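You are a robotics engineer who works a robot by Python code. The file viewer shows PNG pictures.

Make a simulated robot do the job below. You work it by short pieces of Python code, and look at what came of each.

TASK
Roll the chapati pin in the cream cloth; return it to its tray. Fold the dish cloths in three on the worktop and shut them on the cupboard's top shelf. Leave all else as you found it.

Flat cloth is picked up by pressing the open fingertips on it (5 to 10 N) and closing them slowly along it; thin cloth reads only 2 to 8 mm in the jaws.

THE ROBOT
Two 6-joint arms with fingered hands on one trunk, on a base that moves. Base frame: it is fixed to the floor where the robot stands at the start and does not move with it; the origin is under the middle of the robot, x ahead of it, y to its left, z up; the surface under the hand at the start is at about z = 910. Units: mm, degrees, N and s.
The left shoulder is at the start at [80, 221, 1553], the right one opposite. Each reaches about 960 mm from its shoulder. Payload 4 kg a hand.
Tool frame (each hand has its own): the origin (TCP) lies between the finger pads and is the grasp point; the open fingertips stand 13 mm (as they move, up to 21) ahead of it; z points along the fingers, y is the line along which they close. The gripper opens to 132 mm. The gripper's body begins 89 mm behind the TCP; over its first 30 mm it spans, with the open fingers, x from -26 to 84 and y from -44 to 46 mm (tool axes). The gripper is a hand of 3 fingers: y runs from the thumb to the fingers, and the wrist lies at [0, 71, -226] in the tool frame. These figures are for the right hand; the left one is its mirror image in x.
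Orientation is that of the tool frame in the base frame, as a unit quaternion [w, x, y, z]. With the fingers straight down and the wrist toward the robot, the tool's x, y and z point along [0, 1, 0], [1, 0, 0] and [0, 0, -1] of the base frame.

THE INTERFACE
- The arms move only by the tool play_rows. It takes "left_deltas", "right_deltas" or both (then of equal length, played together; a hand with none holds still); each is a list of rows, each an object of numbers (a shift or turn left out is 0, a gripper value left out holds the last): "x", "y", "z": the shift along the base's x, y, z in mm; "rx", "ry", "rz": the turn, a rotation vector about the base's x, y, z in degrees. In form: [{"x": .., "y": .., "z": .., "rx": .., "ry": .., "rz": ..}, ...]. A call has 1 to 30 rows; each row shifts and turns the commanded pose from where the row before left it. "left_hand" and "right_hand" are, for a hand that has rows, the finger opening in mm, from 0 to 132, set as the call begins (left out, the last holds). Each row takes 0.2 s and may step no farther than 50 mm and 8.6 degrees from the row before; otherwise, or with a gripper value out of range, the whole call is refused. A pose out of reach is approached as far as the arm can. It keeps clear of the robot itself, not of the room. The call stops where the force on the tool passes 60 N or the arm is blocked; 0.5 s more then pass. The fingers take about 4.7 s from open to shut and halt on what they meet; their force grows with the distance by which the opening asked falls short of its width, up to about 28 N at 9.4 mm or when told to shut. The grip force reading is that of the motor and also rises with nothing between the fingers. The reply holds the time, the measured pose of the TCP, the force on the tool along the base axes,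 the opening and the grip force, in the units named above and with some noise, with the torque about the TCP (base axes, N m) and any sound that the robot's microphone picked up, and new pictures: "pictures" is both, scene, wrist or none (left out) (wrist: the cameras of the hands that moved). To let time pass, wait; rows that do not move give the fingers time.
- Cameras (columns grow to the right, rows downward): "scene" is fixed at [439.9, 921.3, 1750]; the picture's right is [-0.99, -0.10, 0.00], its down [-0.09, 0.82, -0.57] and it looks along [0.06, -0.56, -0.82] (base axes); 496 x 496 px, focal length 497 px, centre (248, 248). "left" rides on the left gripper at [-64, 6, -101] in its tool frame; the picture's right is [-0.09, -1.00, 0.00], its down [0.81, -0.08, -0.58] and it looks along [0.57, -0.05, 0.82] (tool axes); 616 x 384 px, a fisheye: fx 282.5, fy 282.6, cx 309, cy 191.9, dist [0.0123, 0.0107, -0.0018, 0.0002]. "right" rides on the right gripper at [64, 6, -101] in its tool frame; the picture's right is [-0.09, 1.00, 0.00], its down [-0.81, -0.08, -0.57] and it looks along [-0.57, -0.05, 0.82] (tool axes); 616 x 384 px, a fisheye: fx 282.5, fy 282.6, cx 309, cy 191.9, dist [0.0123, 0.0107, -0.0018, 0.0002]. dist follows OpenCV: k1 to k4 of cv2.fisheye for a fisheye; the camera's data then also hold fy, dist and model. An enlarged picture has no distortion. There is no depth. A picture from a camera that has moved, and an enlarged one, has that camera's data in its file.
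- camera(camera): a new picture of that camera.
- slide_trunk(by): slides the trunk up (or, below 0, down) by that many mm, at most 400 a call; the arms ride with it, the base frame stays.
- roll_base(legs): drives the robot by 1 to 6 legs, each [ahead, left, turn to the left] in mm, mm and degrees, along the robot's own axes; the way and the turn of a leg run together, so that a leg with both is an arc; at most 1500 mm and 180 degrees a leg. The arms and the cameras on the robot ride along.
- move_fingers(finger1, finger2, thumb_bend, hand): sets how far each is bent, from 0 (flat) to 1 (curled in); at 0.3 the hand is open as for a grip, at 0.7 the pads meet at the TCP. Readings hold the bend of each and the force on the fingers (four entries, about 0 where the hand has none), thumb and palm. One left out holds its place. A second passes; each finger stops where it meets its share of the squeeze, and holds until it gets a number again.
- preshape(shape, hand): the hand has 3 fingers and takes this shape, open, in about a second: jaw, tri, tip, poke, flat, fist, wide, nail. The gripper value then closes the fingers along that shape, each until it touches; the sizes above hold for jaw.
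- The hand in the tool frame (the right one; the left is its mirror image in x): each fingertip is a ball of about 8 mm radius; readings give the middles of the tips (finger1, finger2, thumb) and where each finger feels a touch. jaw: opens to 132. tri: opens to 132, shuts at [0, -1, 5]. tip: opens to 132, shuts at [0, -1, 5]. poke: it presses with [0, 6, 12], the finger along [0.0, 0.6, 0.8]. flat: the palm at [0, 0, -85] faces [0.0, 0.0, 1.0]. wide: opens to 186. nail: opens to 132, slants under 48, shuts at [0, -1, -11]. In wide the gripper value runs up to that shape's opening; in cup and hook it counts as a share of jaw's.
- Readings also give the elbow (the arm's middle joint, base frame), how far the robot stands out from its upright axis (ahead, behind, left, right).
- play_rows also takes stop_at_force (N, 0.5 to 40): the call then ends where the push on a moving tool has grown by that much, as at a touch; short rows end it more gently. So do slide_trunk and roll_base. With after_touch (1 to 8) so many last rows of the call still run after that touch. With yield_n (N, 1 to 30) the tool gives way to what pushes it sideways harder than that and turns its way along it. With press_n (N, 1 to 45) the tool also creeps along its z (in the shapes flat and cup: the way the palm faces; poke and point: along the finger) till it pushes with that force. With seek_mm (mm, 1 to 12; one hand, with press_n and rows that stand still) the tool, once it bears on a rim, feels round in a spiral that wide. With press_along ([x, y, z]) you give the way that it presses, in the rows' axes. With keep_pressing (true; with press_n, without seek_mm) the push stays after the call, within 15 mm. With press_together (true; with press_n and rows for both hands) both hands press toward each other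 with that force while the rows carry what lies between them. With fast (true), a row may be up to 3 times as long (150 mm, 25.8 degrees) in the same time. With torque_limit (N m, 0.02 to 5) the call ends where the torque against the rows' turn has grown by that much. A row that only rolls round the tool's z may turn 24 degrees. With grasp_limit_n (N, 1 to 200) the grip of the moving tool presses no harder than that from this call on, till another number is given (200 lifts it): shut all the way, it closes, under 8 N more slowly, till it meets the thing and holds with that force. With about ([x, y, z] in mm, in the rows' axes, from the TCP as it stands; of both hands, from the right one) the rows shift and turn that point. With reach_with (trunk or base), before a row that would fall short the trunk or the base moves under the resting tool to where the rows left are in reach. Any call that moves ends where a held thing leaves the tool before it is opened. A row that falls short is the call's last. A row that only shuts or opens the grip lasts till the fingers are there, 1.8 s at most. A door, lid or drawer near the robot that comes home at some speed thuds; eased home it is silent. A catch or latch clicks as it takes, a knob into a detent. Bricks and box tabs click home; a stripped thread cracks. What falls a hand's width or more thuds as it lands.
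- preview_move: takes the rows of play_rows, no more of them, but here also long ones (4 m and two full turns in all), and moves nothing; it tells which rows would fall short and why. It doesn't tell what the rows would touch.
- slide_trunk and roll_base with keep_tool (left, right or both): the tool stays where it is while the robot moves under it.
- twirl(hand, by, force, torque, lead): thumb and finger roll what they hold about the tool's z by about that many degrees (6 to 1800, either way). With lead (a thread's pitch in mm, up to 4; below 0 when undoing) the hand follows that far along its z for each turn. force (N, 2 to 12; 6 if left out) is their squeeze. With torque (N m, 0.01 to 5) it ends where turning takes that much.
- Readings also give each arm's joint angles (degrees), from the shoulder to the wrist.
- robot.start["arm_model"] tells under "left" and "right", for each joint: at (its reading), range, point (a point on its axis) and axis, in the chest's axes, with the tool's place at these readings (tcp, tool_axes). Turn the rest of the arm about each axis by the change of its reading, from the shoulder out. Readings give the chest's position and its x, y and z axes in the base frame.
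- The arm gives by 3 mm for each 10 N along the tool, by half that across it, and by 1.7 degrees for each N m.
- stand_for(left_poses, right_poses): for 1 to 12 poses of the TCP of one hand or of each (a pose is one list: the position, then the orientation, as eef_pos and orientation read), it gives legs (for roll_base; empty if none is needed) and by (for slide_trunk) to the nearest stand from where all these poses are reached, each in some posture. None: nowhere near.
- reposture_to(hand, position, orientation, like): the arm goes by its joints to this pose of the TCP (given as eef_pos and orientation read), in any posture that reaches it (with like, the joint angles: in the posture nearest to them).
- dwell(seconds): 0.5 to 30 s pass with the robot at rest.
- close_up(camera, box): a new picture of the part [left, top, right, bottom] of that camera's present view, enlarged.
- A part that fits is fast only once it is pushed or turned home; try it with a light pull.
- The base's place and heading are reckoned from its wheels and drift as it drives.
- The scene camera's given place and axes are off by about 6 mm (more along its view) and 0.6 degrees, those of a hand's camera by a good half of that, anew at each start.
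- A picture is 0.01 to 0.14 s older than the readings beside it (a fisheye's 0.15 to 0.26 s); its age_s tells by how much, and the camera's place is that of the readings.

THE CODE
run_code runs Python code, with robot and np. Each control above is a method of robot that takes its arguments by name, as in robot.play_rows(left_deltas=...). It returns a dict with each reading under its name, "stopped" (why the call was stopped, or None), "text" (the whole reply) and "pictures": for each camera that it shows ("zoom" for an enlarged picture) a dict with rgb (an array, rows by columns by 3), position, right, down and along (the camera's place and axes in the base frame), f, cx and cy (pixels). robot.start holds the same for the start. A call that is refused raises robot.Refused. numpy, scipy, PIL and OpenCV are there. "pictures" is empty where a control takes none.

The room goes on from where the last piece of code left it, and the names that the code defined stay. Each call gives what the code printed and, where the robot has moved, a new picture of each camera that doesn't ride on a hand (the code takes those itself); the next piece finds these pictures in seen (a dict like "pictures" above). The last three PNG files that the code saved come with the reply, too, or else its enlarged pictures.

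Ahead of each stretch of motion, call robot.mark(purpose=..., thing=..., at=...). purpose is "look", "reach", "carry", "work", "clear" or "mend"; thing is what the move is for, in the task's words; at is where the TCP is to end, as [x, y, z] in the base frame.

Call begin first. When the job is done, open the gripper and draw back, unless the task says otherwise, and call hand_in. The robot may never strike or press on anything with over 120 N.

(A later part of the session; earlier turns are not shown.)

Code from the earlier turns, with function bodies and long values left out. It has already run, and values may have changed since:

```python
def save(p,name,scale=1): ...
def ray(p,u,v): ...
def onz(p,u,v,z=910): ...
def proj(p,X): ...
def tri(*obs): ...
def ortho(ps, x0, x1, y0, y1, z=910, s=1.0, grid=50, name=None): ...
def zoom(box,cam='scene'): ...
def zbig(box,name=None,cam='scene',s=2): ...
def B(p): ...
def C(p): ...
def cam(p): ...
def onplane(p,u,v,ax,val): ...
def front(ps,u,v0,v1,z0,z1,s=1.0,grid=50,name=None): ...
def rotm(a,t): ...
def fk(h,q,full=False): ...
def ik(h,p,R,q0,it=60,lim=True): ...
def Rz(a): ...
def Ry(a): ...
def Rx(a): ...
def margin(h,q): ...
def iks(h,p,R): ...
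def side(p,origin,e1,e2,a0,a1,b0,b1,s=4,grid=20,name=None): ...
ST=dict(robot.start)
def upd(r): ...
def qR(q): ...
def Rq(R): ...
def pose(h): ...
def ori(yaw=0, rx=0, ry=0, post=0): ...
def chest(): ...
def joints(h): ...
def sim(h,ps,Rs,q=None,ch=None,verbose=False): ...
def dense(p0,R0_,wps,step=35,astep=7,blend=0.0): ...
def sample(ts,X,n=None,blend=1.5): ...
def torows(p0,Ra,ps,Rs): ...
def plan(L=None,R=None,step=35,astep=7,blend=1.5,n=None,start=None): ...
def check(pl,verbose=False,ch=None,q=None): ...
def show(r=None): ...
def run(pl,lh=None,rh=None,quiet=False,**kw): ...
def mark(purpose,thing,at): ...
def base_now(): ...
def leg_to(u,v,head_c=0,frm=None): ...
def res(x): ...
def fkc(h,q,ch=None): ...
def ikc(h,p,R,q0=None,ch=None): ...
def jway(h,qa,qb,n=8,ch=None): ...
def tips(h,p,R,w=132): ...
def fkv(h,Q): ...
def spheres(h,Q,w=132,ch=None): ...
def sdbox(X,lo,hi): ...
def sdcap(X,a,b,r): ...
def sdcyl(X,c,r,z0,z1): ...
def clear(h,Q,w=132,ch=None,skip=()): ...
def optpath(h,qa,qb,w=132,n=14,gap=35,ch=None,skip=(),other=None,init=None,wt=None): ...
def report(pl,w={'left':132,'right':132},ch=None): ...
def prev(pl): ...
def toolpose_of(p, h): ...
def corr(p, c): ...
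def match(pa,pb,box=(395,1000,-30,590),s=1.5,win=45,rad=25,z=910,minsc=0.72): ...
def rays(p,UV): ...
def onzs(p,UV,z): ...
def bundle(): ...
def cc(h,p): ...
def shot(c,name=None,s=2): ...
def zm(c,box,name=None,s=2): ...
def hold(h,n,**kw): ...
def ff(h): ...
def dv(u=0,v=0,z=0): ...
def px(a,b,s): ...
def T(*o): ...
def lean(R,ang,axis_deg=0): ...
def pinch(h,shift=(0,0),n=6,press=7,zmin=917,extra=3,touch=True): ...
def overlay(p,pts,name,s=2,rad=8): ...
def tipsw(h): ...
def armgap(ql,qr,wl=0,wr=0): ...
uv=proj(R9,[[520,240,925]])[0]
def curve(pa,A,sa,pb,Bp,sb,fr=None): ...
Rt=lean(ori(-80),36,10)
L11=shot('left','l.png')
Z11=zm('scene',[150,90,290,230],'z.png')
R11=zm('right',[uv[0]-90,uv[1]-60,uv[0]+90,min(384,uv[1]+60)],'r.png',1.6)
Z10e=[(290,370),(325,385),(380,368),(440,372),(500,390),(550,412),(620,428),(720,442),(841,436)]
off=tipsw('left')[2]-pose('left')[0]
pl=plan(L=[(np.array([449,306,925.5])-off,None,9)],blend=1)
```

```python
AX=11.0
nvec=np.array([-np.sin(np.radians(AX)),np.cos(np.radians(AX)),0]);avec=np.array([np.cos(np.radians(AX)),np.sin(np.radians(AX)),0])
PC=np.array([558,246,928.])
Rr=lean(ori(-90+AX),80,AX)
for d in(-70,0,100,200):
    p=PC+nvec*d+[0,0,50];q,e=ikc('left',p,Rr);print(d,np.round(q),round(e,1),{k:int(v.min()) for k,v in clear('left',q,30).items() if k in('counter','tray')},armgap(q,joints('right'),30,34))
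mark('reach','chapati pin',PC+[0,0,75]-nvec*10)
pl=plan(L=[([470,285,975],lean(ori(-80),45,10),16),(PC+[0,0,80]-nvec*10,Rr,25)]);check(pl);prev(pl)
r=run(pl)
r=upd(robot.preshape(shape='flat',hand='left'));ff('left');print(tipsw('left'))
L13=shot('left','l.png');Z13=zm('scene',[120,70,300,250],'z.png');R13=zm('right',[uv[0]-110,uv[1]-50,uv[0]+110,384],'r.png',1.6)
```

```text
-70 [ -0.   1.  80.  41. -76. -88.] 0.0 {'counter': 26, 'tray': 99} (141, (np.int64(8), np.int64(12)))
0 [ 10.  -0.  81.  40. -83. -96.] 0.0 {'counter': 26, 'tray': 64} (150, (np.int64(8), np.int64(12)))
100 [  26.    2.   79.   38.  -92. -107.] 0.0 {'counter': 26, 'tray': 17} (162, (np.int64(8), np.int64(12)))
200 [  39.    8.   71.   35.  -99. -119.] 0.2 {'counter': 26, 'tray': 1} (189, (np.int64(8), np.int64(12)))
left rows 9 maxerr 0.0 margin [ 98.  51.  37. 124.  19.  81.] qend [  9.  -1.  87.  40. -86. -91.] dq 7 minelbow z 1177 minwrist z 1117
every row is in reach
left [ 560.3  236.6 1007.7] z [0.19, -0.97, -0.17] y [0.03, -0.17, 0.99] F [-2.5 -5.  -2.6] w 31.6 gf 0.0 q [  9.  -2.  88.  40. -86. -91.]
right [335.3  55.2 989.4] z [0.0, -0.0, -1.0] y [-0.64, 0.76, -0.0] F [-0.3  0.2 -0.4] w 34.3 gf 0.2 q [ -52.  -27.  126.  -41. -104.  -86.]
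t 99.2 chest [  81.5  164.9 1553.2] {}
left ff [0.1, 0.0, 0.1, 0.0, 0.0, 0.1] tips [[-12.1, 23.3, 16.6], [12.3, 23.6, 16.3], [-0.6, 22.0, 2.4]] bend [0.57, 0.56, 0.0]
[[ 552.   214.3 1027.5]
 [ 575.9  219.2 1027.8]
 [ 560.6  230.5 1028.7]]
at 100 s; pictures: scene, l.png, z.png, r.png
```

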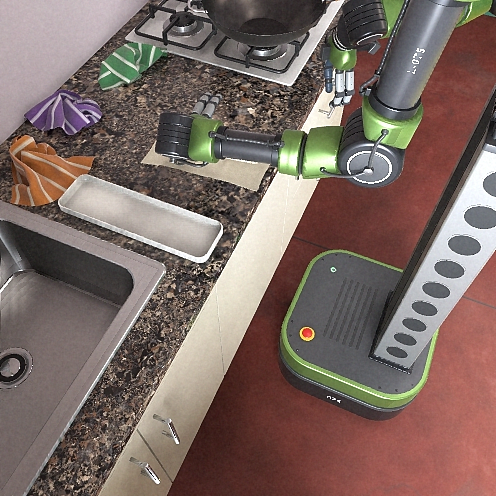

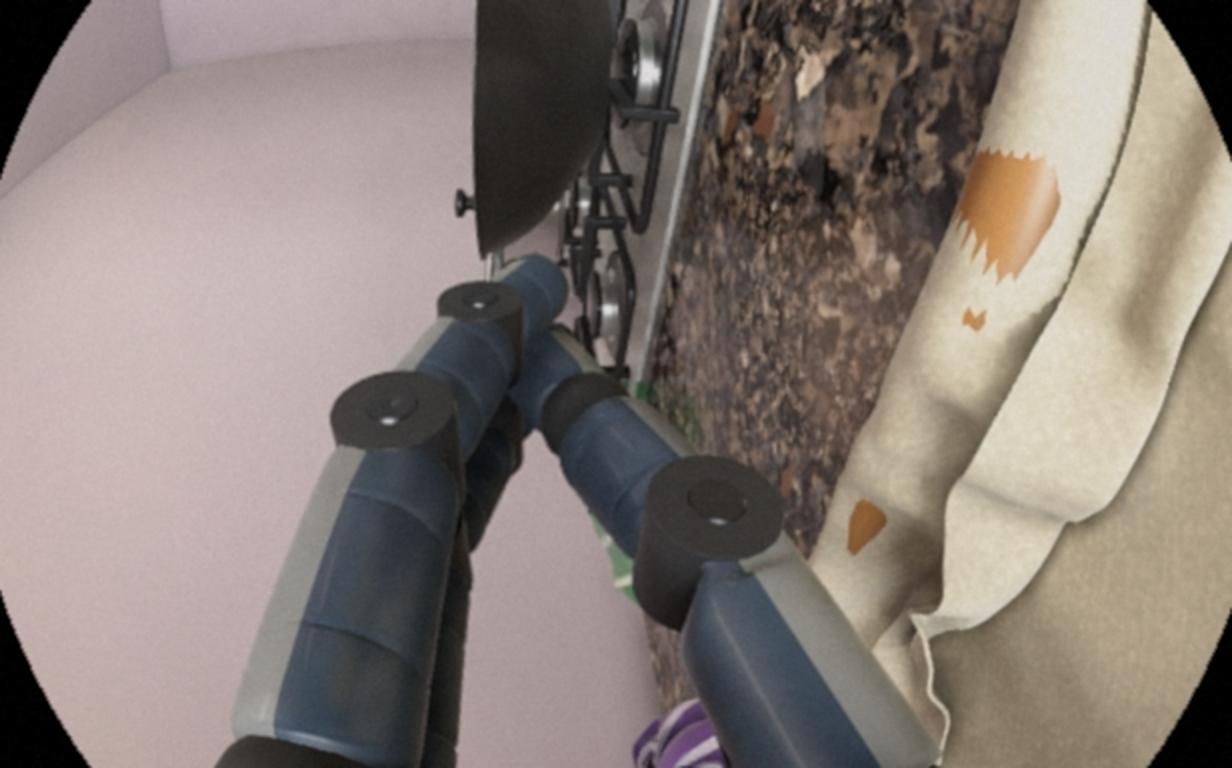

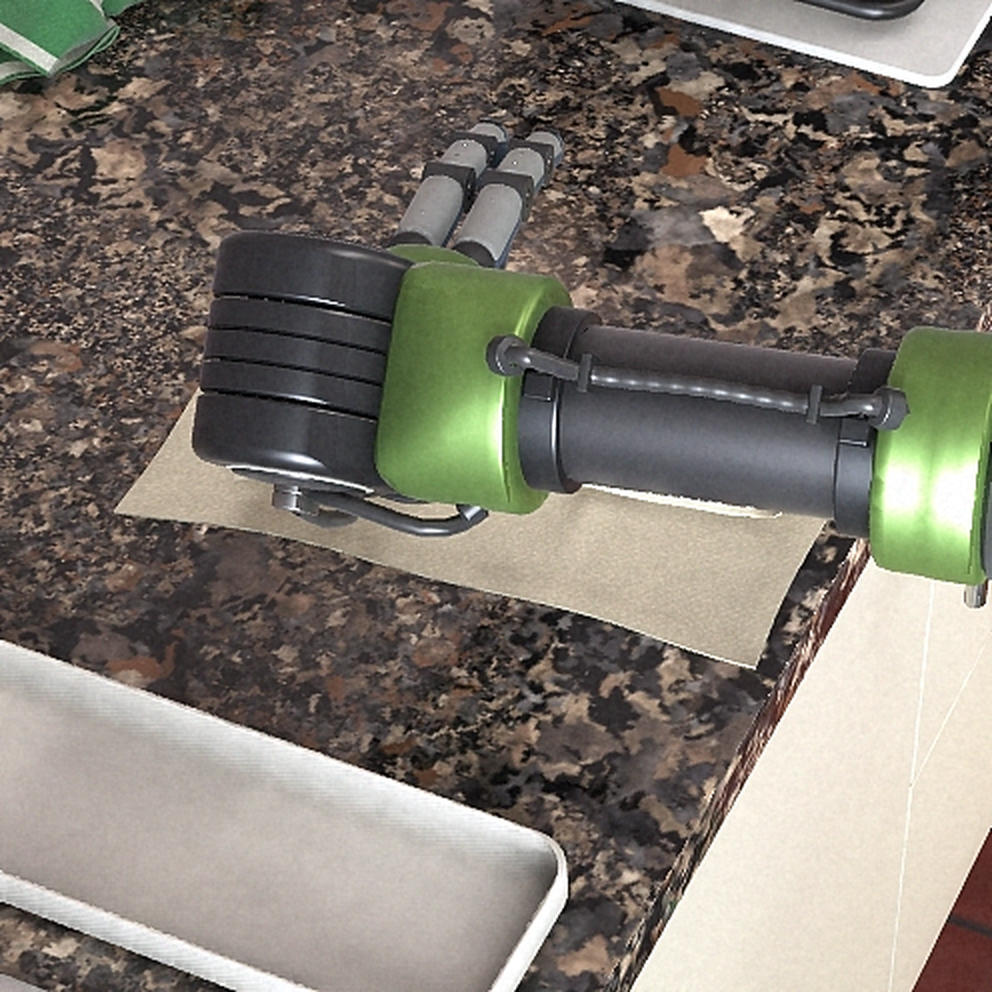

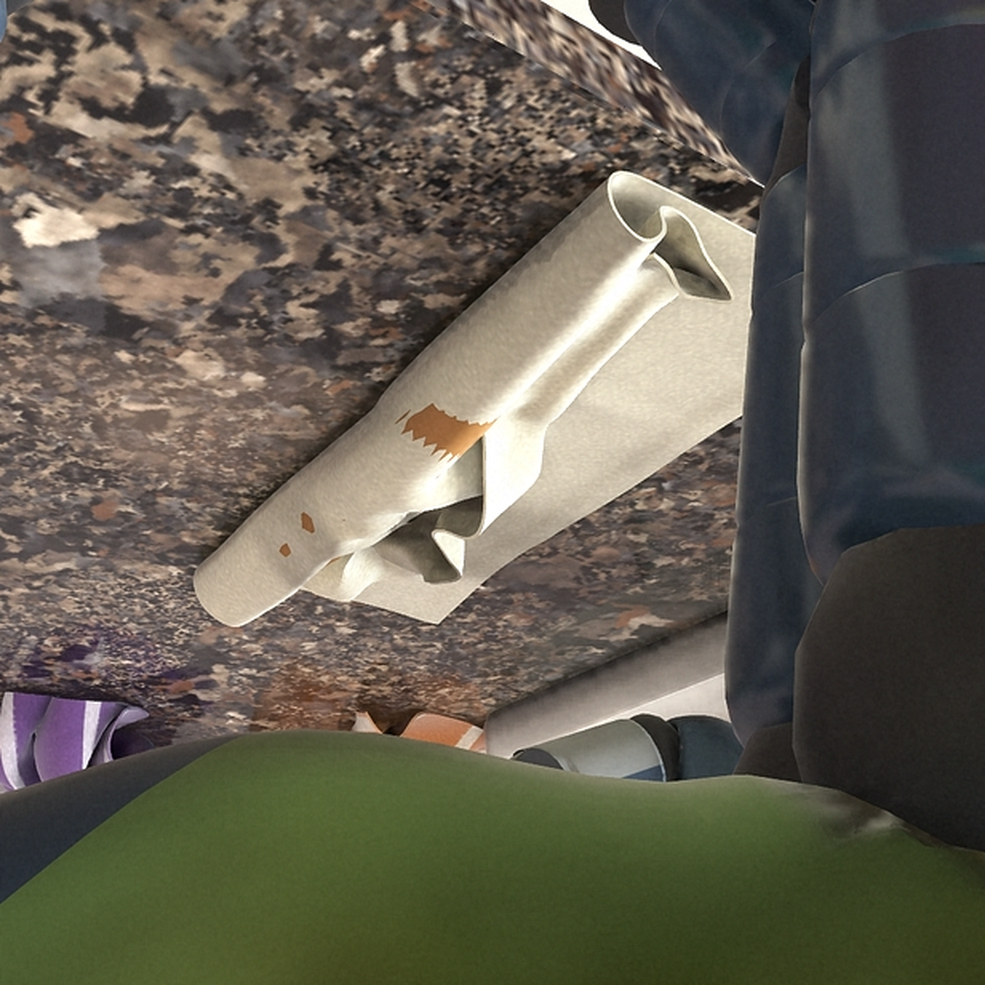

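```python
def intool(h,p,a,b,x,s=2):
    pp,RR=pose(h);o,d=ray(p,*px(a,b,s));o=RR.T@(o-pp);d=RR.T@d
    return o+d*(x-o[0])/d[0]
print('PIP',intool('left',L13,717,505,-10.5),intool('left',L13,717,505,-9))
for a,b in[(563,325),(610,375),(660,412),(700,450),(790,540),(860,640),(935,755)]: print('back',intool('left',L13,a,b,-0.6))
for a,b in[(545,440),(640,555),(685,650),(735,765)]: print('front',intool('left',L13,a,b,-0.6))
print(pose('left'))
```

```text
PIP [-10.5 -13.4 -45.9] [ -9.  -13.9 -44.5]
back [-0.6 12.7 18.7]
back [-0.6  1.2 -1.1]
back [ -0.6  -8.7 -12.6]
back [ -0.6 -15.4 -23.1]
back [ -0.6 -27.9 -43.8]
back [ -0.6 -34.8 -62.8]
back [ -0.6 -41.2 -81.7]
front [ -0.6  12.6 -23.1]
front [ -0.6  -3.7 -47.5]
front [ -0.6  -9.2 -63.3]
front [ -0.6 -14.1 -79.5]
(array([ 560. ,  236.6, 1007.4]), array([[ 1. ,  0. ,  0.2],
       [ 0.2, -0.2, -1. ],
       [ 0. ,  1. , -0.2]]))
at 100 s; pictures: none, as the robot has not moved
```

```python
TH_TIP=np.array([22,2.4]);TH_PIP=np.array([-13.6,-45.]);TH_BASE=np.array([-30,-95.])
def t2w(P,th):  # tool (y,z) -> (n,z) offsets for lean th
    t=np.radians(th);return np.array([-np.cos(t)*P[0]-np.sin(t)*P[1], np.sin(t)*P[0]-np.cos(t)*P[1]])
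SS=np.linspace(0,110,221)
def cline(s):
    return TH_TIP+(TH_PIP-TH_TIP)*s/59.3 if s<=59.3 else TH_PIP+(TH_BASE-TH_PIP)*(s-59.3)/52.6
CL=np.array([cline(s) for s in SS]);RAD=np.interp(SS,[0,59,110],[8.5,10,10.5])
def contact(X,th,c,z0,Rr_):
    W=X+np.array([t2w(P,th) for P in CL]);d=np.linalg.norm(W-[c,z0],axis=1)-RAD-Rr_
    k=d.argmin();nn=(W[k]-[c,z0]);nn/=np.linalg.norm(nn);return d[k],k,nn
def seat(c,s,th,z0=928.5,Rr_=16):
    X=np.array([c,z0+Rr_+10])-t2w(cline(s),th)
    for _ in range(10): d,k,nn=contact(X,th,c,z0,Rr_);X[1]-=d/nn[1]
    return X
def stroke(X,th0,th1,c0,c1,N,z0=928.5,Rr_=16):
    out=[];M=N*5;X=X.copy()
    e=lambda t:t*t*(3-2*t)*0.5+t*0.5
    for i in range(M):
        a,b=e(i/M),e((i+1)/M);c=c0+(c1-c0)*a;dc=(c1-c0)*(b-a);th=th0+(th1-th0)*a;thn=th0+(th1-th0)*b
        d,k,nn=contact(X,th,c,z0,Rr_);Pc=np.array([c,z0])+nn*Rr_
        Pn=Pc+dc*np.array([1+nn[1],-nn[0]]);r_=Pc-X;t=np.radians(thn-th)
        X=Pn-np.array([np.cos(t)*r_[0]+np.sin(t)*r_[1],-np.sin(t)*r_[0]+np.cos(t)*r_[1]])
        d,k,nn=contact(X,thn,c+dc,z0,Rr_);X-=d*nn
        if (i+1)%5==0: out.append((X.copy(),thn,c+dc,SS[k]))
    return out
def X3(X): return np.array([PC[0],PC[1],0])+nvec*X[0]+[0,0,X[1]]
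def RL(th): return lean(ori(-90+AX),th,AX)
def strokeplan(st,X0,th0):
    ps=np.array([X3(a[0]) for a in st]);Rs=np.array([RL(a[1]) for a in st])
    return {'left':dict(ps=ps,Rs=Rs,rows=torows(X3(X0),RL(th0),ps,Rs))}
X0=seat(0,66,66);print(X0,X3(X0))
st1=stroke(X0,66,70,0,-30,10);print([(a[0].round(1).tolist(),a[3]) for a in st1[::3]])
st2=stroke(st1[-1][0],70,55,-30,58,24);print([(a[0].round(1).tolist(),a[3]) for a in st2[::4]],st2[-1])
mark('reach','chapati pin',X3(X0))
pl=plan(L=[(X3(X0)+[0,0,22],RL(66),16),(X3(X0)+[0,0,7],None,8)]);check(pl);r=run(pl,quiet=True)
F0=C(ST['left_wrist_force'])
pl=plan(L=[(X3(X0)+[0,0,-6],None,2)],blend=0.5);r=run(pl,stop_at_force=3);print(F0);ff('left')
shot('left','l.png');zm('right',[uv[0]-110,uv[1]-50,uv[0]+110,384],'r.png',1.6);
```

```text
[-53.3 948.1] [568.2 193.7 948.1]
[([-57.1, 948.2], np.float64(65.5)), ([-75.7, 948.7], np.float64(75.5)), ([-97.6, 949.9], np.float64(86.5)), ([-112.9, 951.1], np.float64(94.5))]
[([-108.8, 950.6], np.float64(92.5)), ([-85.0, 948.5], np.float64(80.0)), ([-52.5, 947.1], np.float64(63.0)), ([-16.5, 943.6], np.float64(52.5)), ([18.6, 939.5], np.float64(34.5)), ([47.7, 937.5], np.float64(19.0))] (array([ 62.6, 937. ]), 55.0, 58.00000000000001, np.float64(11.5))
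left rows 7 maxerr 0.1 margin [ 99.  65.  59. 125.  30.  82.] qend [ -3.   0.  84.  26. -80. -80.] dq 4 minelbow z 1178 minwrist z 1112
left [568.3 193.  942.4] z [0.18, -0.9, -0.4] y [0.08, -0.39, 0.92] F [-0.4 -0.   0. ] w 0.0 gf 0.2 q [ -3.   0.  83.  26. -78. -80.]
right [335.5  55.1 989.4] z [0.0, -0.0, -1.0] y [-0.64, 0.76, -0.0] F [ 0.1  0.4 -0.2] w 34.3 gf 0.1 q [ -52.  -27.  125.  -41. -104.  -86.]
t 104.1 chest [  81.6  164.7 1553.2] {}
[-1.6 -4.2 -1.6]
left ff [0.0, 0.0, 0.0, 0.0, 0.0, 0.0] tips [[-12.7, 23.5, 16.0], [12.3, 23.6, 16.3], [-0.4, 23.0, 1.2]] bend [0.56, 0.57, 0.0]
at 104 s; pictures: scene, l.png, r.png
```

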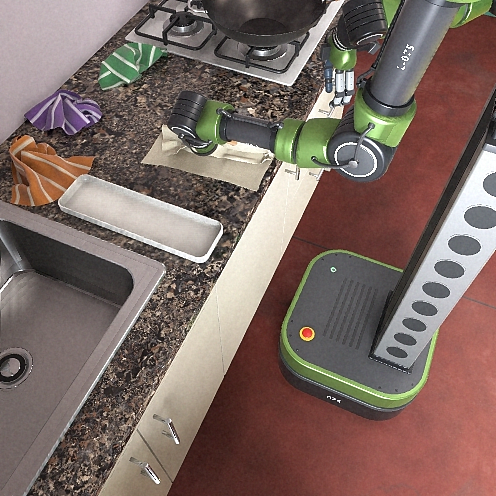

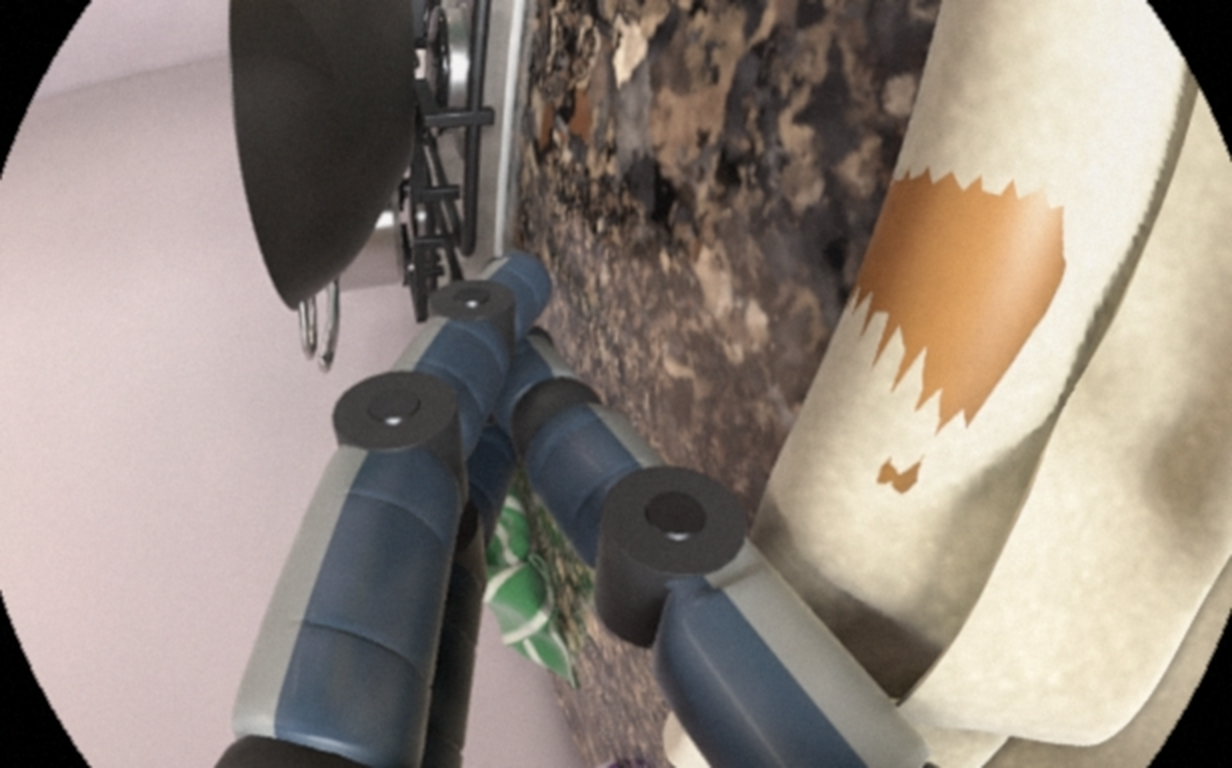

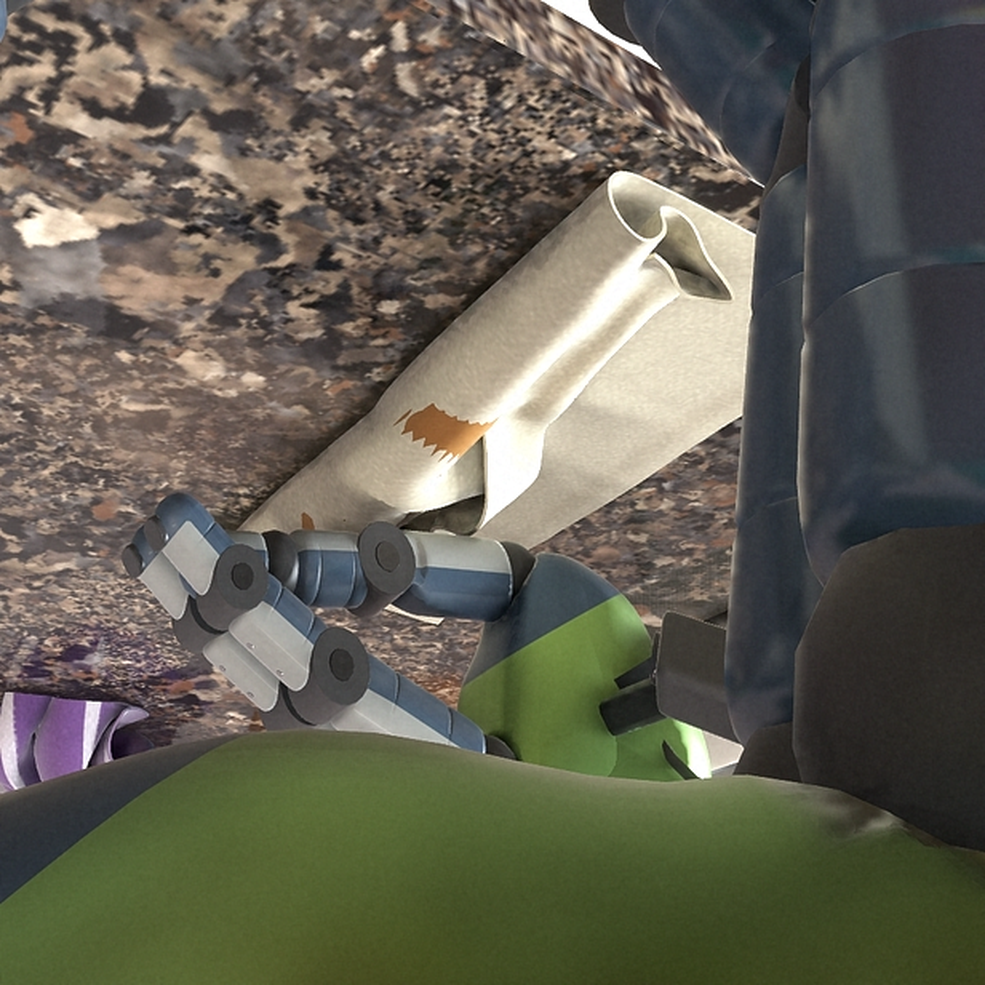

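```python
L14=shot('left')
print('PIP',intool('left',L14,675,513,-10))
for a,b in[(545,332),(600,403),(660,465),(755,545),(830,630),(925,760)]: print('back',intool('left',L14,a,b,-0.6))
for a,b in[(520,462),(595,565),(655,650),(720,765)]: print('front',intool('left',L14,a,b,-0.6))
R14=zm('right',[uv[0]-110,uv[1]-50,uv[0]+110,384]);
for a,b in[(383,552),(520,565)]: print(intool('left',R14,a,b,-10,1.6))
```

```text
PIP [-10.   -7.1 -47.1]
back [-0.6 16.9 15. ]
back [ -0.6   3.4 -10.8]
back [ -0.6  -7.4 -27.5]
back [ -0.6 -21.5 -44.7]
back [ -0.6 -30.2 -60.6]
back [ -0.6 -39.2 -81.9]
front [ -0.6  16.6 -29.2]
front [ -0.6   3.2 -49.6]
front [ -0.6  -4.9 -63.2]
front [ -0.6 -11.9 -79.2]
[-10.   -3.6 -46.4]
[-10.  -27.5 -90.4]
at 104 s; pictures: 177_zoom.png
```

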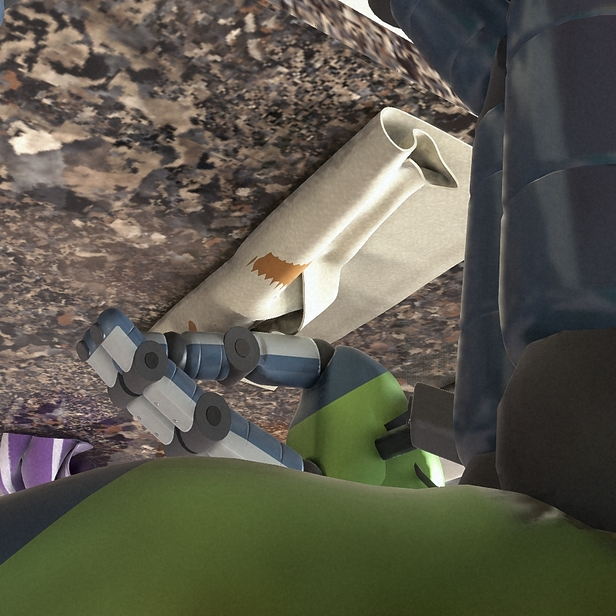

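```python
TH_TIP=np.array([23,1.2]);TH_PIP=np.array([-7,-47.]);TH_BASE=np.array([-30,-95.])
def cline(s):
    return TH_TIP+(TH_PIP-TH_TIP)*s/56.8 if s<=56.8 else TH_PIP+(TH_BASE-TH_PIP)*(s-56.8)/53.2
CL=np.array([cline(s) for s in SS])
def Xnow():
    p=pose('left')[0];return np.array([(p-PC)@nvec,p[2]])
mark('work','chapati pin',X3(Xnow())-nvec*60)
r=upd(robot.play_rows(left_deltas=[{}]*4,press_n=4,press_along=[0,0,-1]));show(r);ff('left')
Xa=Xnow();print(Xa,contact(Xa,66,0,928.5,16))
```

```text
left [567.9 193.2 937.1] z [0.18, -0.9, -0.4] y [0.08, -0.39, 0.92] F [-0.3  0.2 -0.3] w 0.0 gf 0.1 q [ -3.   0.  82.  26. -77. -81.]
right [335.5  55.1 989.4] z [0.0, -0.0, -1.0] y [-0.64, 0.76, -0.0] F [ 0.4  0.1 -0.2] w 34.3 gf 0.0 q [ -52.  -27.  125.  -41. -104.  -86.]
t 105.3 chest [  81.6  164.7 1553.2] {}
left ff [0.0, 0.1, 0.0, 0.0, 0.0, 0.0] tips [[-12.7, 23.5, 16.0], [12.3, 23.6, 16.3], [-0.4, 23.0, 1.2]] bend [0.56, 0.57, 0.0]
[-53.7 937.1] (np.float64(-4.969689413579813), np.int64(131), array([0., 1.]))
at 105 s; pictures: scene
```

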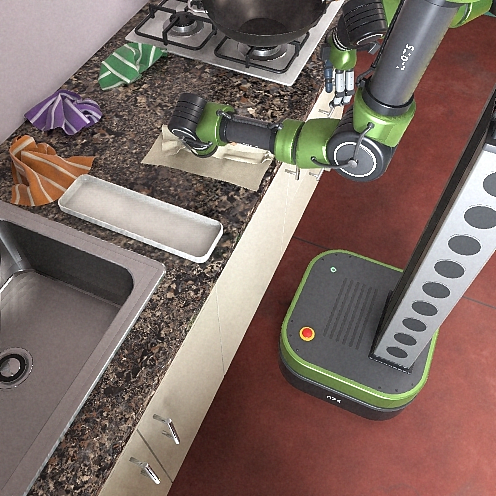

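```python
L15=shot('left','l.png');R15=zm('right',[uv[0]-60,uv[1]-30,uv[0]+60,uv[1]+60],'r.png',1.6)
```

```text
Traceback (most recent call last):
  File "code54", line 2, in <module>
    L15=shot('left','l.png');R15=zm('right',[uv[0]-60,uv[1]-30,uv[0]+60,uv[1]+60],'r.png',1.6)
                                 ~~^^^^^^^^^^^^^^^^^^^^^^^^^^^^^^^^^^^^^^^^^^^^^^^^^^^^^^^^^^^
  File "code20", line 47, in zm
    p=cc(c,cam(robot.close_up(camera=c,box=[int(a) for a in box])['pictures']['zoom']))
               ~~~~~~~~~~~~~~^^^^^^^^^^^^^^^^^^^^^^^^^^^^^^^^^^^^
Refused: 386 is not a number from 0 to 384
at 105 s; pictures: l.png
```

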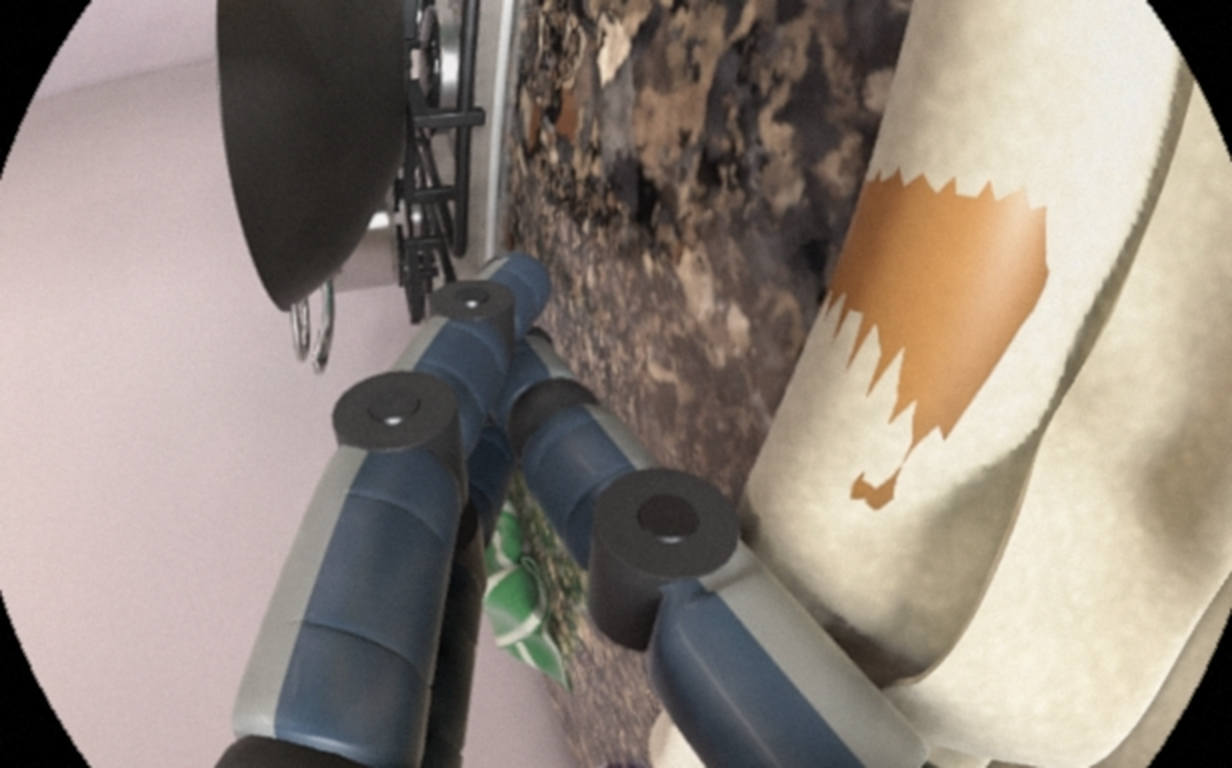

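```python
_zm=zm
def zm(c,box,name=None,s=2):
    W,H=(496,496) if c=='scene' else (616,384)
    b=[min(max(0,box[0]),W-8),min(max(0,box[1]),H-8),min(W,box[2]),min(H,box[3])]
    return _zm(c,b,name,s)
r=upd(robot.play_rows(left_deltas=[{}]*4,press_n=4,press_along=[0,0,-1]));show(r);ff('left')
L15=shot('left','l.png');R15=zm('right',[uv[0]-60,uv[1]-30,uv[0]+60,uv[1]+60],'r.png',1.6)
```

```text
left [568.  193.1 934.3] z [0.18, -0.9, -0.41] y [0.09, -0.4, 0.91] F [-0.7  0.4  0.3] w 0.0 gf 0.0 q [ -3.   1.  81.  26. -76. -81.]
right [335.4  55.  989.4] z [0.0, -0.0, -1.0] y [-0.64, 0.76, -0.0] F [ 0.3 -0.1 -0.5] w 34.3 gf 0.1 q [ -52.  -27.  125.  -41. -104.  -86.]
t 106.8 chest [  81.5  164.6 1553.2] {}
left ff [0.0, 0.1, 0.0, 0.0, 0.1, 0.1] tips [[-12.2, 28.5, 16.1], [11.1, 26.1, 16.2], [0.2, 26.9, -2.7]] bend [0.54, 0.55, 0.0]
at 108 s; pictures: scene, l.png, r.png
```

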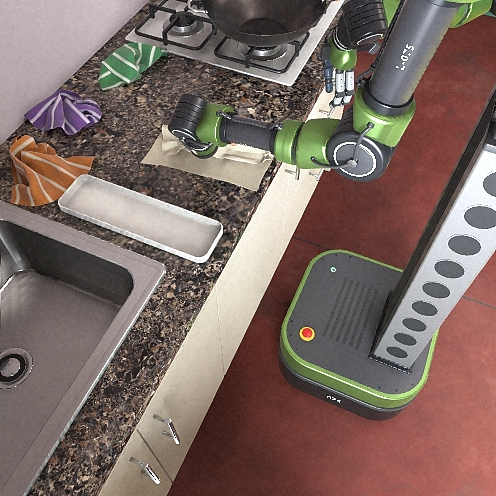

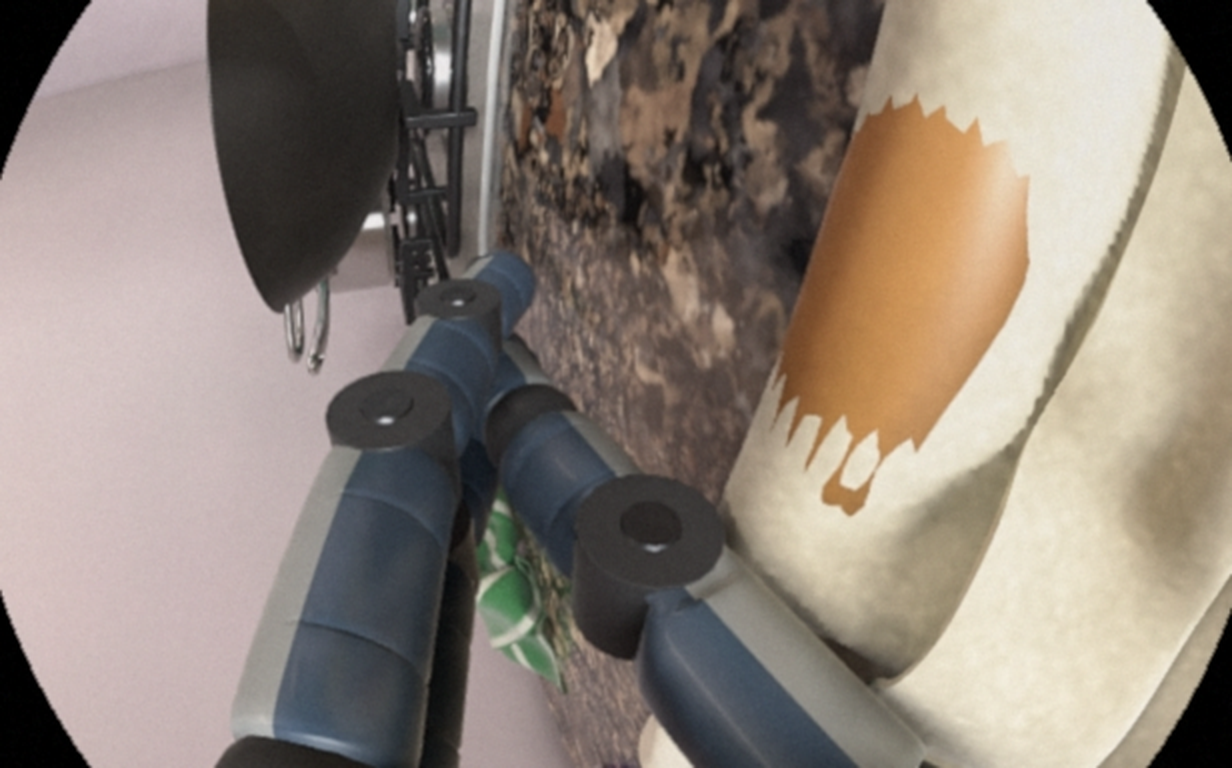

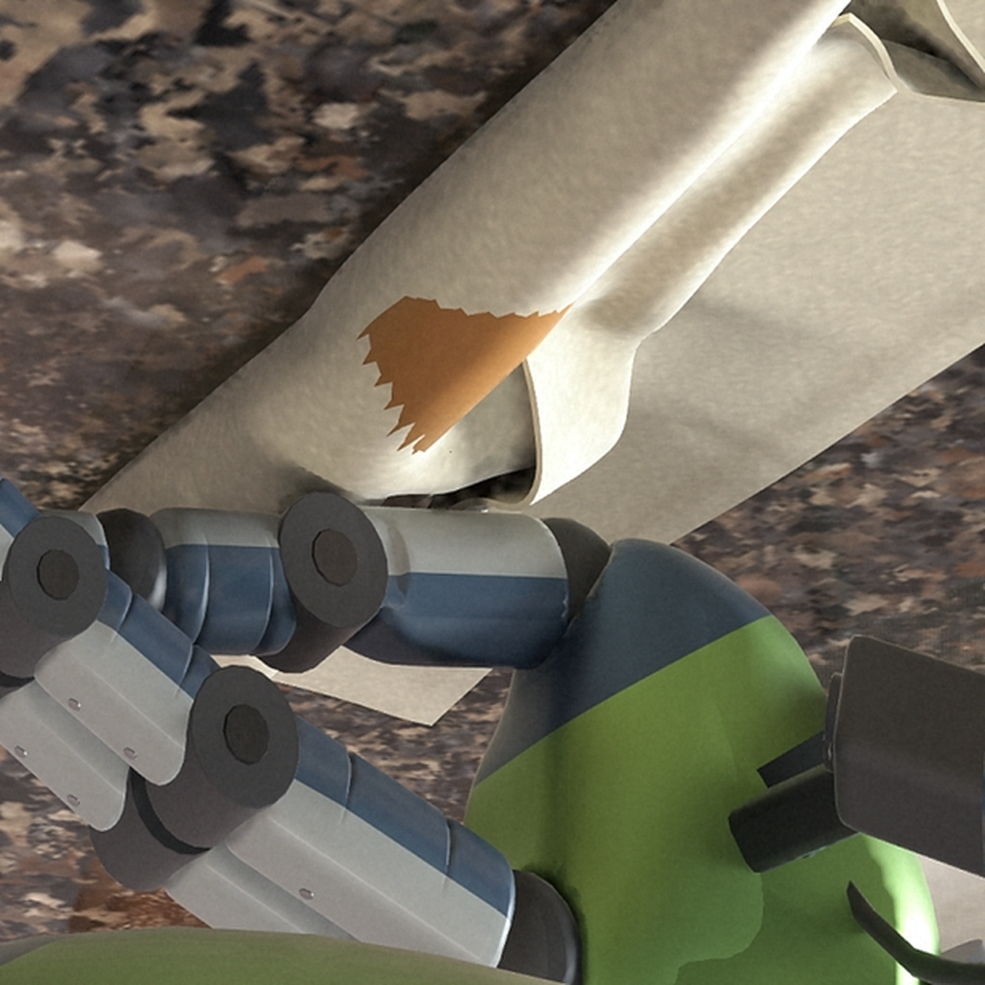

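```python
Xa=Xnow();print(Xa,contact(Xa,66,0,928.5,16))
def stroke2(X,th0,th1,c0,c1,N,pen,z0=928.5,Rr_=16):
    # nominal no-slip path, pressed in by pen(s)
    Xs=X.copy()
    for _ in range(6): d,k,nn=contact(Xs,th0,c0,z0,Rr_);Xs[1]-=d/nn[1]
    st=stroke(Xs,th0,th1,c0,c1,N,z0,Rr_)
    return [(a[0]-[0,pen(a[3])],)+a[1:] for a in st]
pen=lambda s:np.interp(s,[0,66,100],[11,7.5,3.5])
st1=stroke2(Xa,66,67,0,-30,12,pen);print([(a[0].round(1).tolist(),a[3]) for a in st1[::3]],st1[-1])
pl=strokeplan(st1,Xa,66);check(pl)
r=run(pl);ff('left')
L15=shot('left','l.png');R15=zm('right',[uv[0]-110,uv[1]-50,uv[0]+110,384],'r.png',1.6);Z15=zm('scene',[130,80,300,250],'z.png')
```

```text
[-53.9 934.3] (np.float64(-7.774614673395492), np.int64(131), array([0., 1.]))
[([-57.0, 934.9], np.float64(67.5)), ([-71.6, 936.3], np.float64(75.0)), ([-90.1, 938.1], np.float64(84.0)), ([-106.6, 939.9], np.float64(92.5))] (array([-113.8,  940.7]), 67.0, -30.0, np.float64(96.0))
left rows 12 maxerr 0.1 margin [ 96.  67.  67. 138.  39.  91.] qend [-11.   4.  78.  26. -73. -74.] dq 1 minelbow z 1180 minwrist z 1091
left [578.7 133.9 940.8] z [0.18, -0.9, -0.39] y [0.08, -0.39, 0.92] F [-0.4  0.5  0.6] w 0.0 gf 0.1 q [-11.   3.  79.  26. -73. -73.]
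right [335.4  54.9 989.4] z [0.0, -0.0, -1.0] y [-0.64, 0.76, -0.0] F [-0.3 -0.1 -0.5] w 34.3 gf 0.2 q [ -52.  -27.  125.  -41. -104.  -86.]
t 110.7 chest [  81.5  164.6 1553.2] {}
left ff [0.0, 0.0, 0.0, 0.1, 0.0, 0.0] tips [[-11.8, 29.3, 16.8], [12.2, 26.7, 16.0], [-1.2, 28.8, -2.6]] bend [0.53, 0.55, 0.0]
at 111 s; pictures: scene, l.png, r.png, z.png
```

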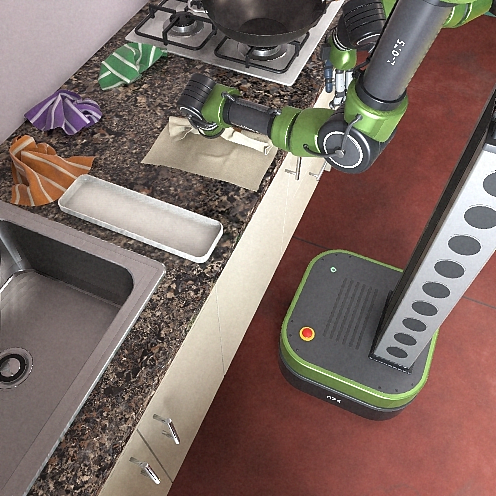

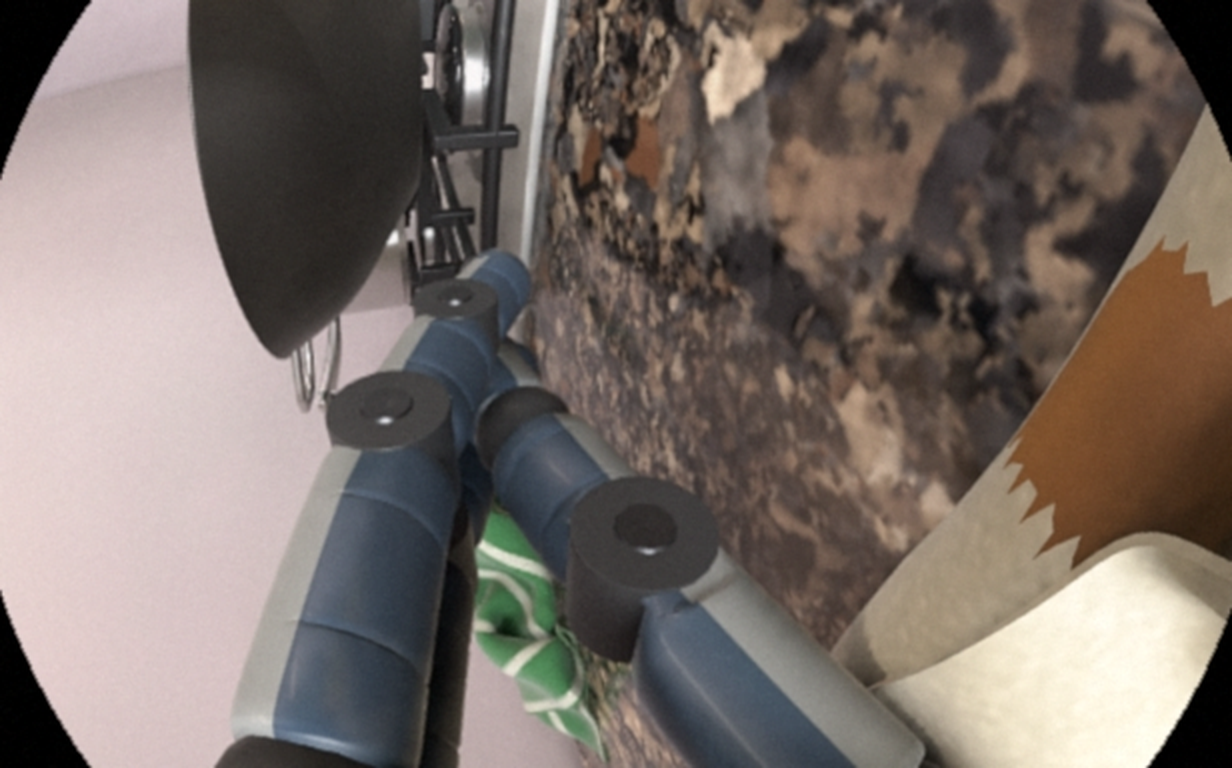

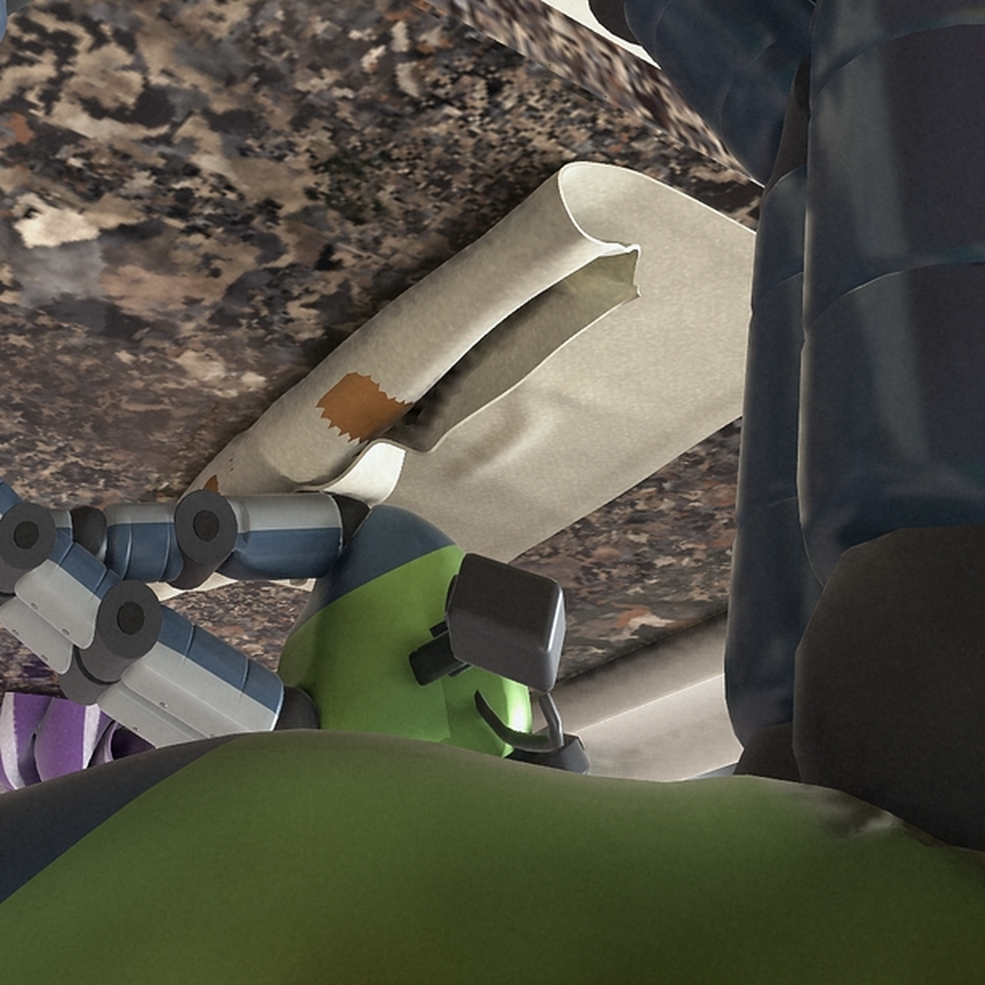

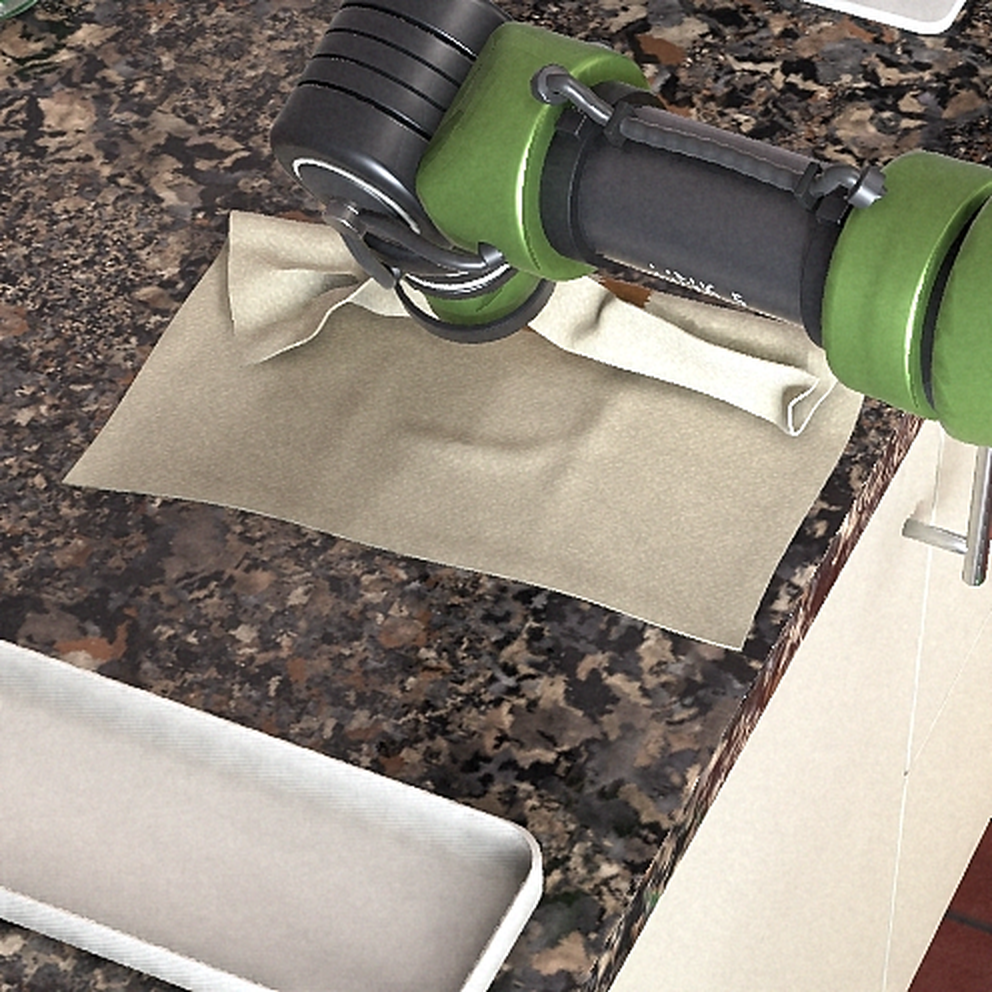

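```python
Xa=Xnow();mark('work','chapati pin',X3(Xa)+nvec*170)
st2=stroke2(Xa,67,64,-30,8,14,pen);print(st2[-1])
pl=strokeplan(st2,Xa,67);check(pl)
r=run(pl);ff('left')
L15=shot('left','l.png');R15=zm('right',[uv[0]-110,uv[1]-50,uv[0]+110,384],'r.png',1.6);Z15=zm('scene',[130,80,300,250],'z.png')
```

```text
(array([-37.9, 932.2]), 64.0, 8.000000000000004, np.float64(58.0))
left rows 14 maxerr 0.1 margin [ 96.  67.  66. 138.  37.  90.] qend [ -1.   1.  81.  24. -78. -82.] dq 1 minelbow z 1179 minwrist z 1094
left [564.1 208.6 932.1] z [0.17, -0.88, -0.44] y [0.09, -0.43, 0.9] F [-0.4  0.2  0. ] w 0.0 gf 0.0 q [ -2.  -0.  82.  24. -78. -82.]
right [335.4  55.  989.4] z [0.0, -0.0, -1.0] y [-0.64, 0.76, -0.0] F [ 0.2 -0.2 -0.5] w 34.3 gf 0.1 q [ -52.  -27.  125.  -41. -104.  -86.]
t 114.0 chest [  81.4  164.8 1553.2] {}
left ff [0.0, 0.0, 0.1, 0.1, 0.0, 0.0] tips [[-12.1, 27.0, 16.2], [11.0, 24.2, 16.4], [-0.3, 26.3, -1.7]] bend [0.55, 0.56, 0.0]
at 114 s; pictures: scene, l.png, r.png, z.png
```

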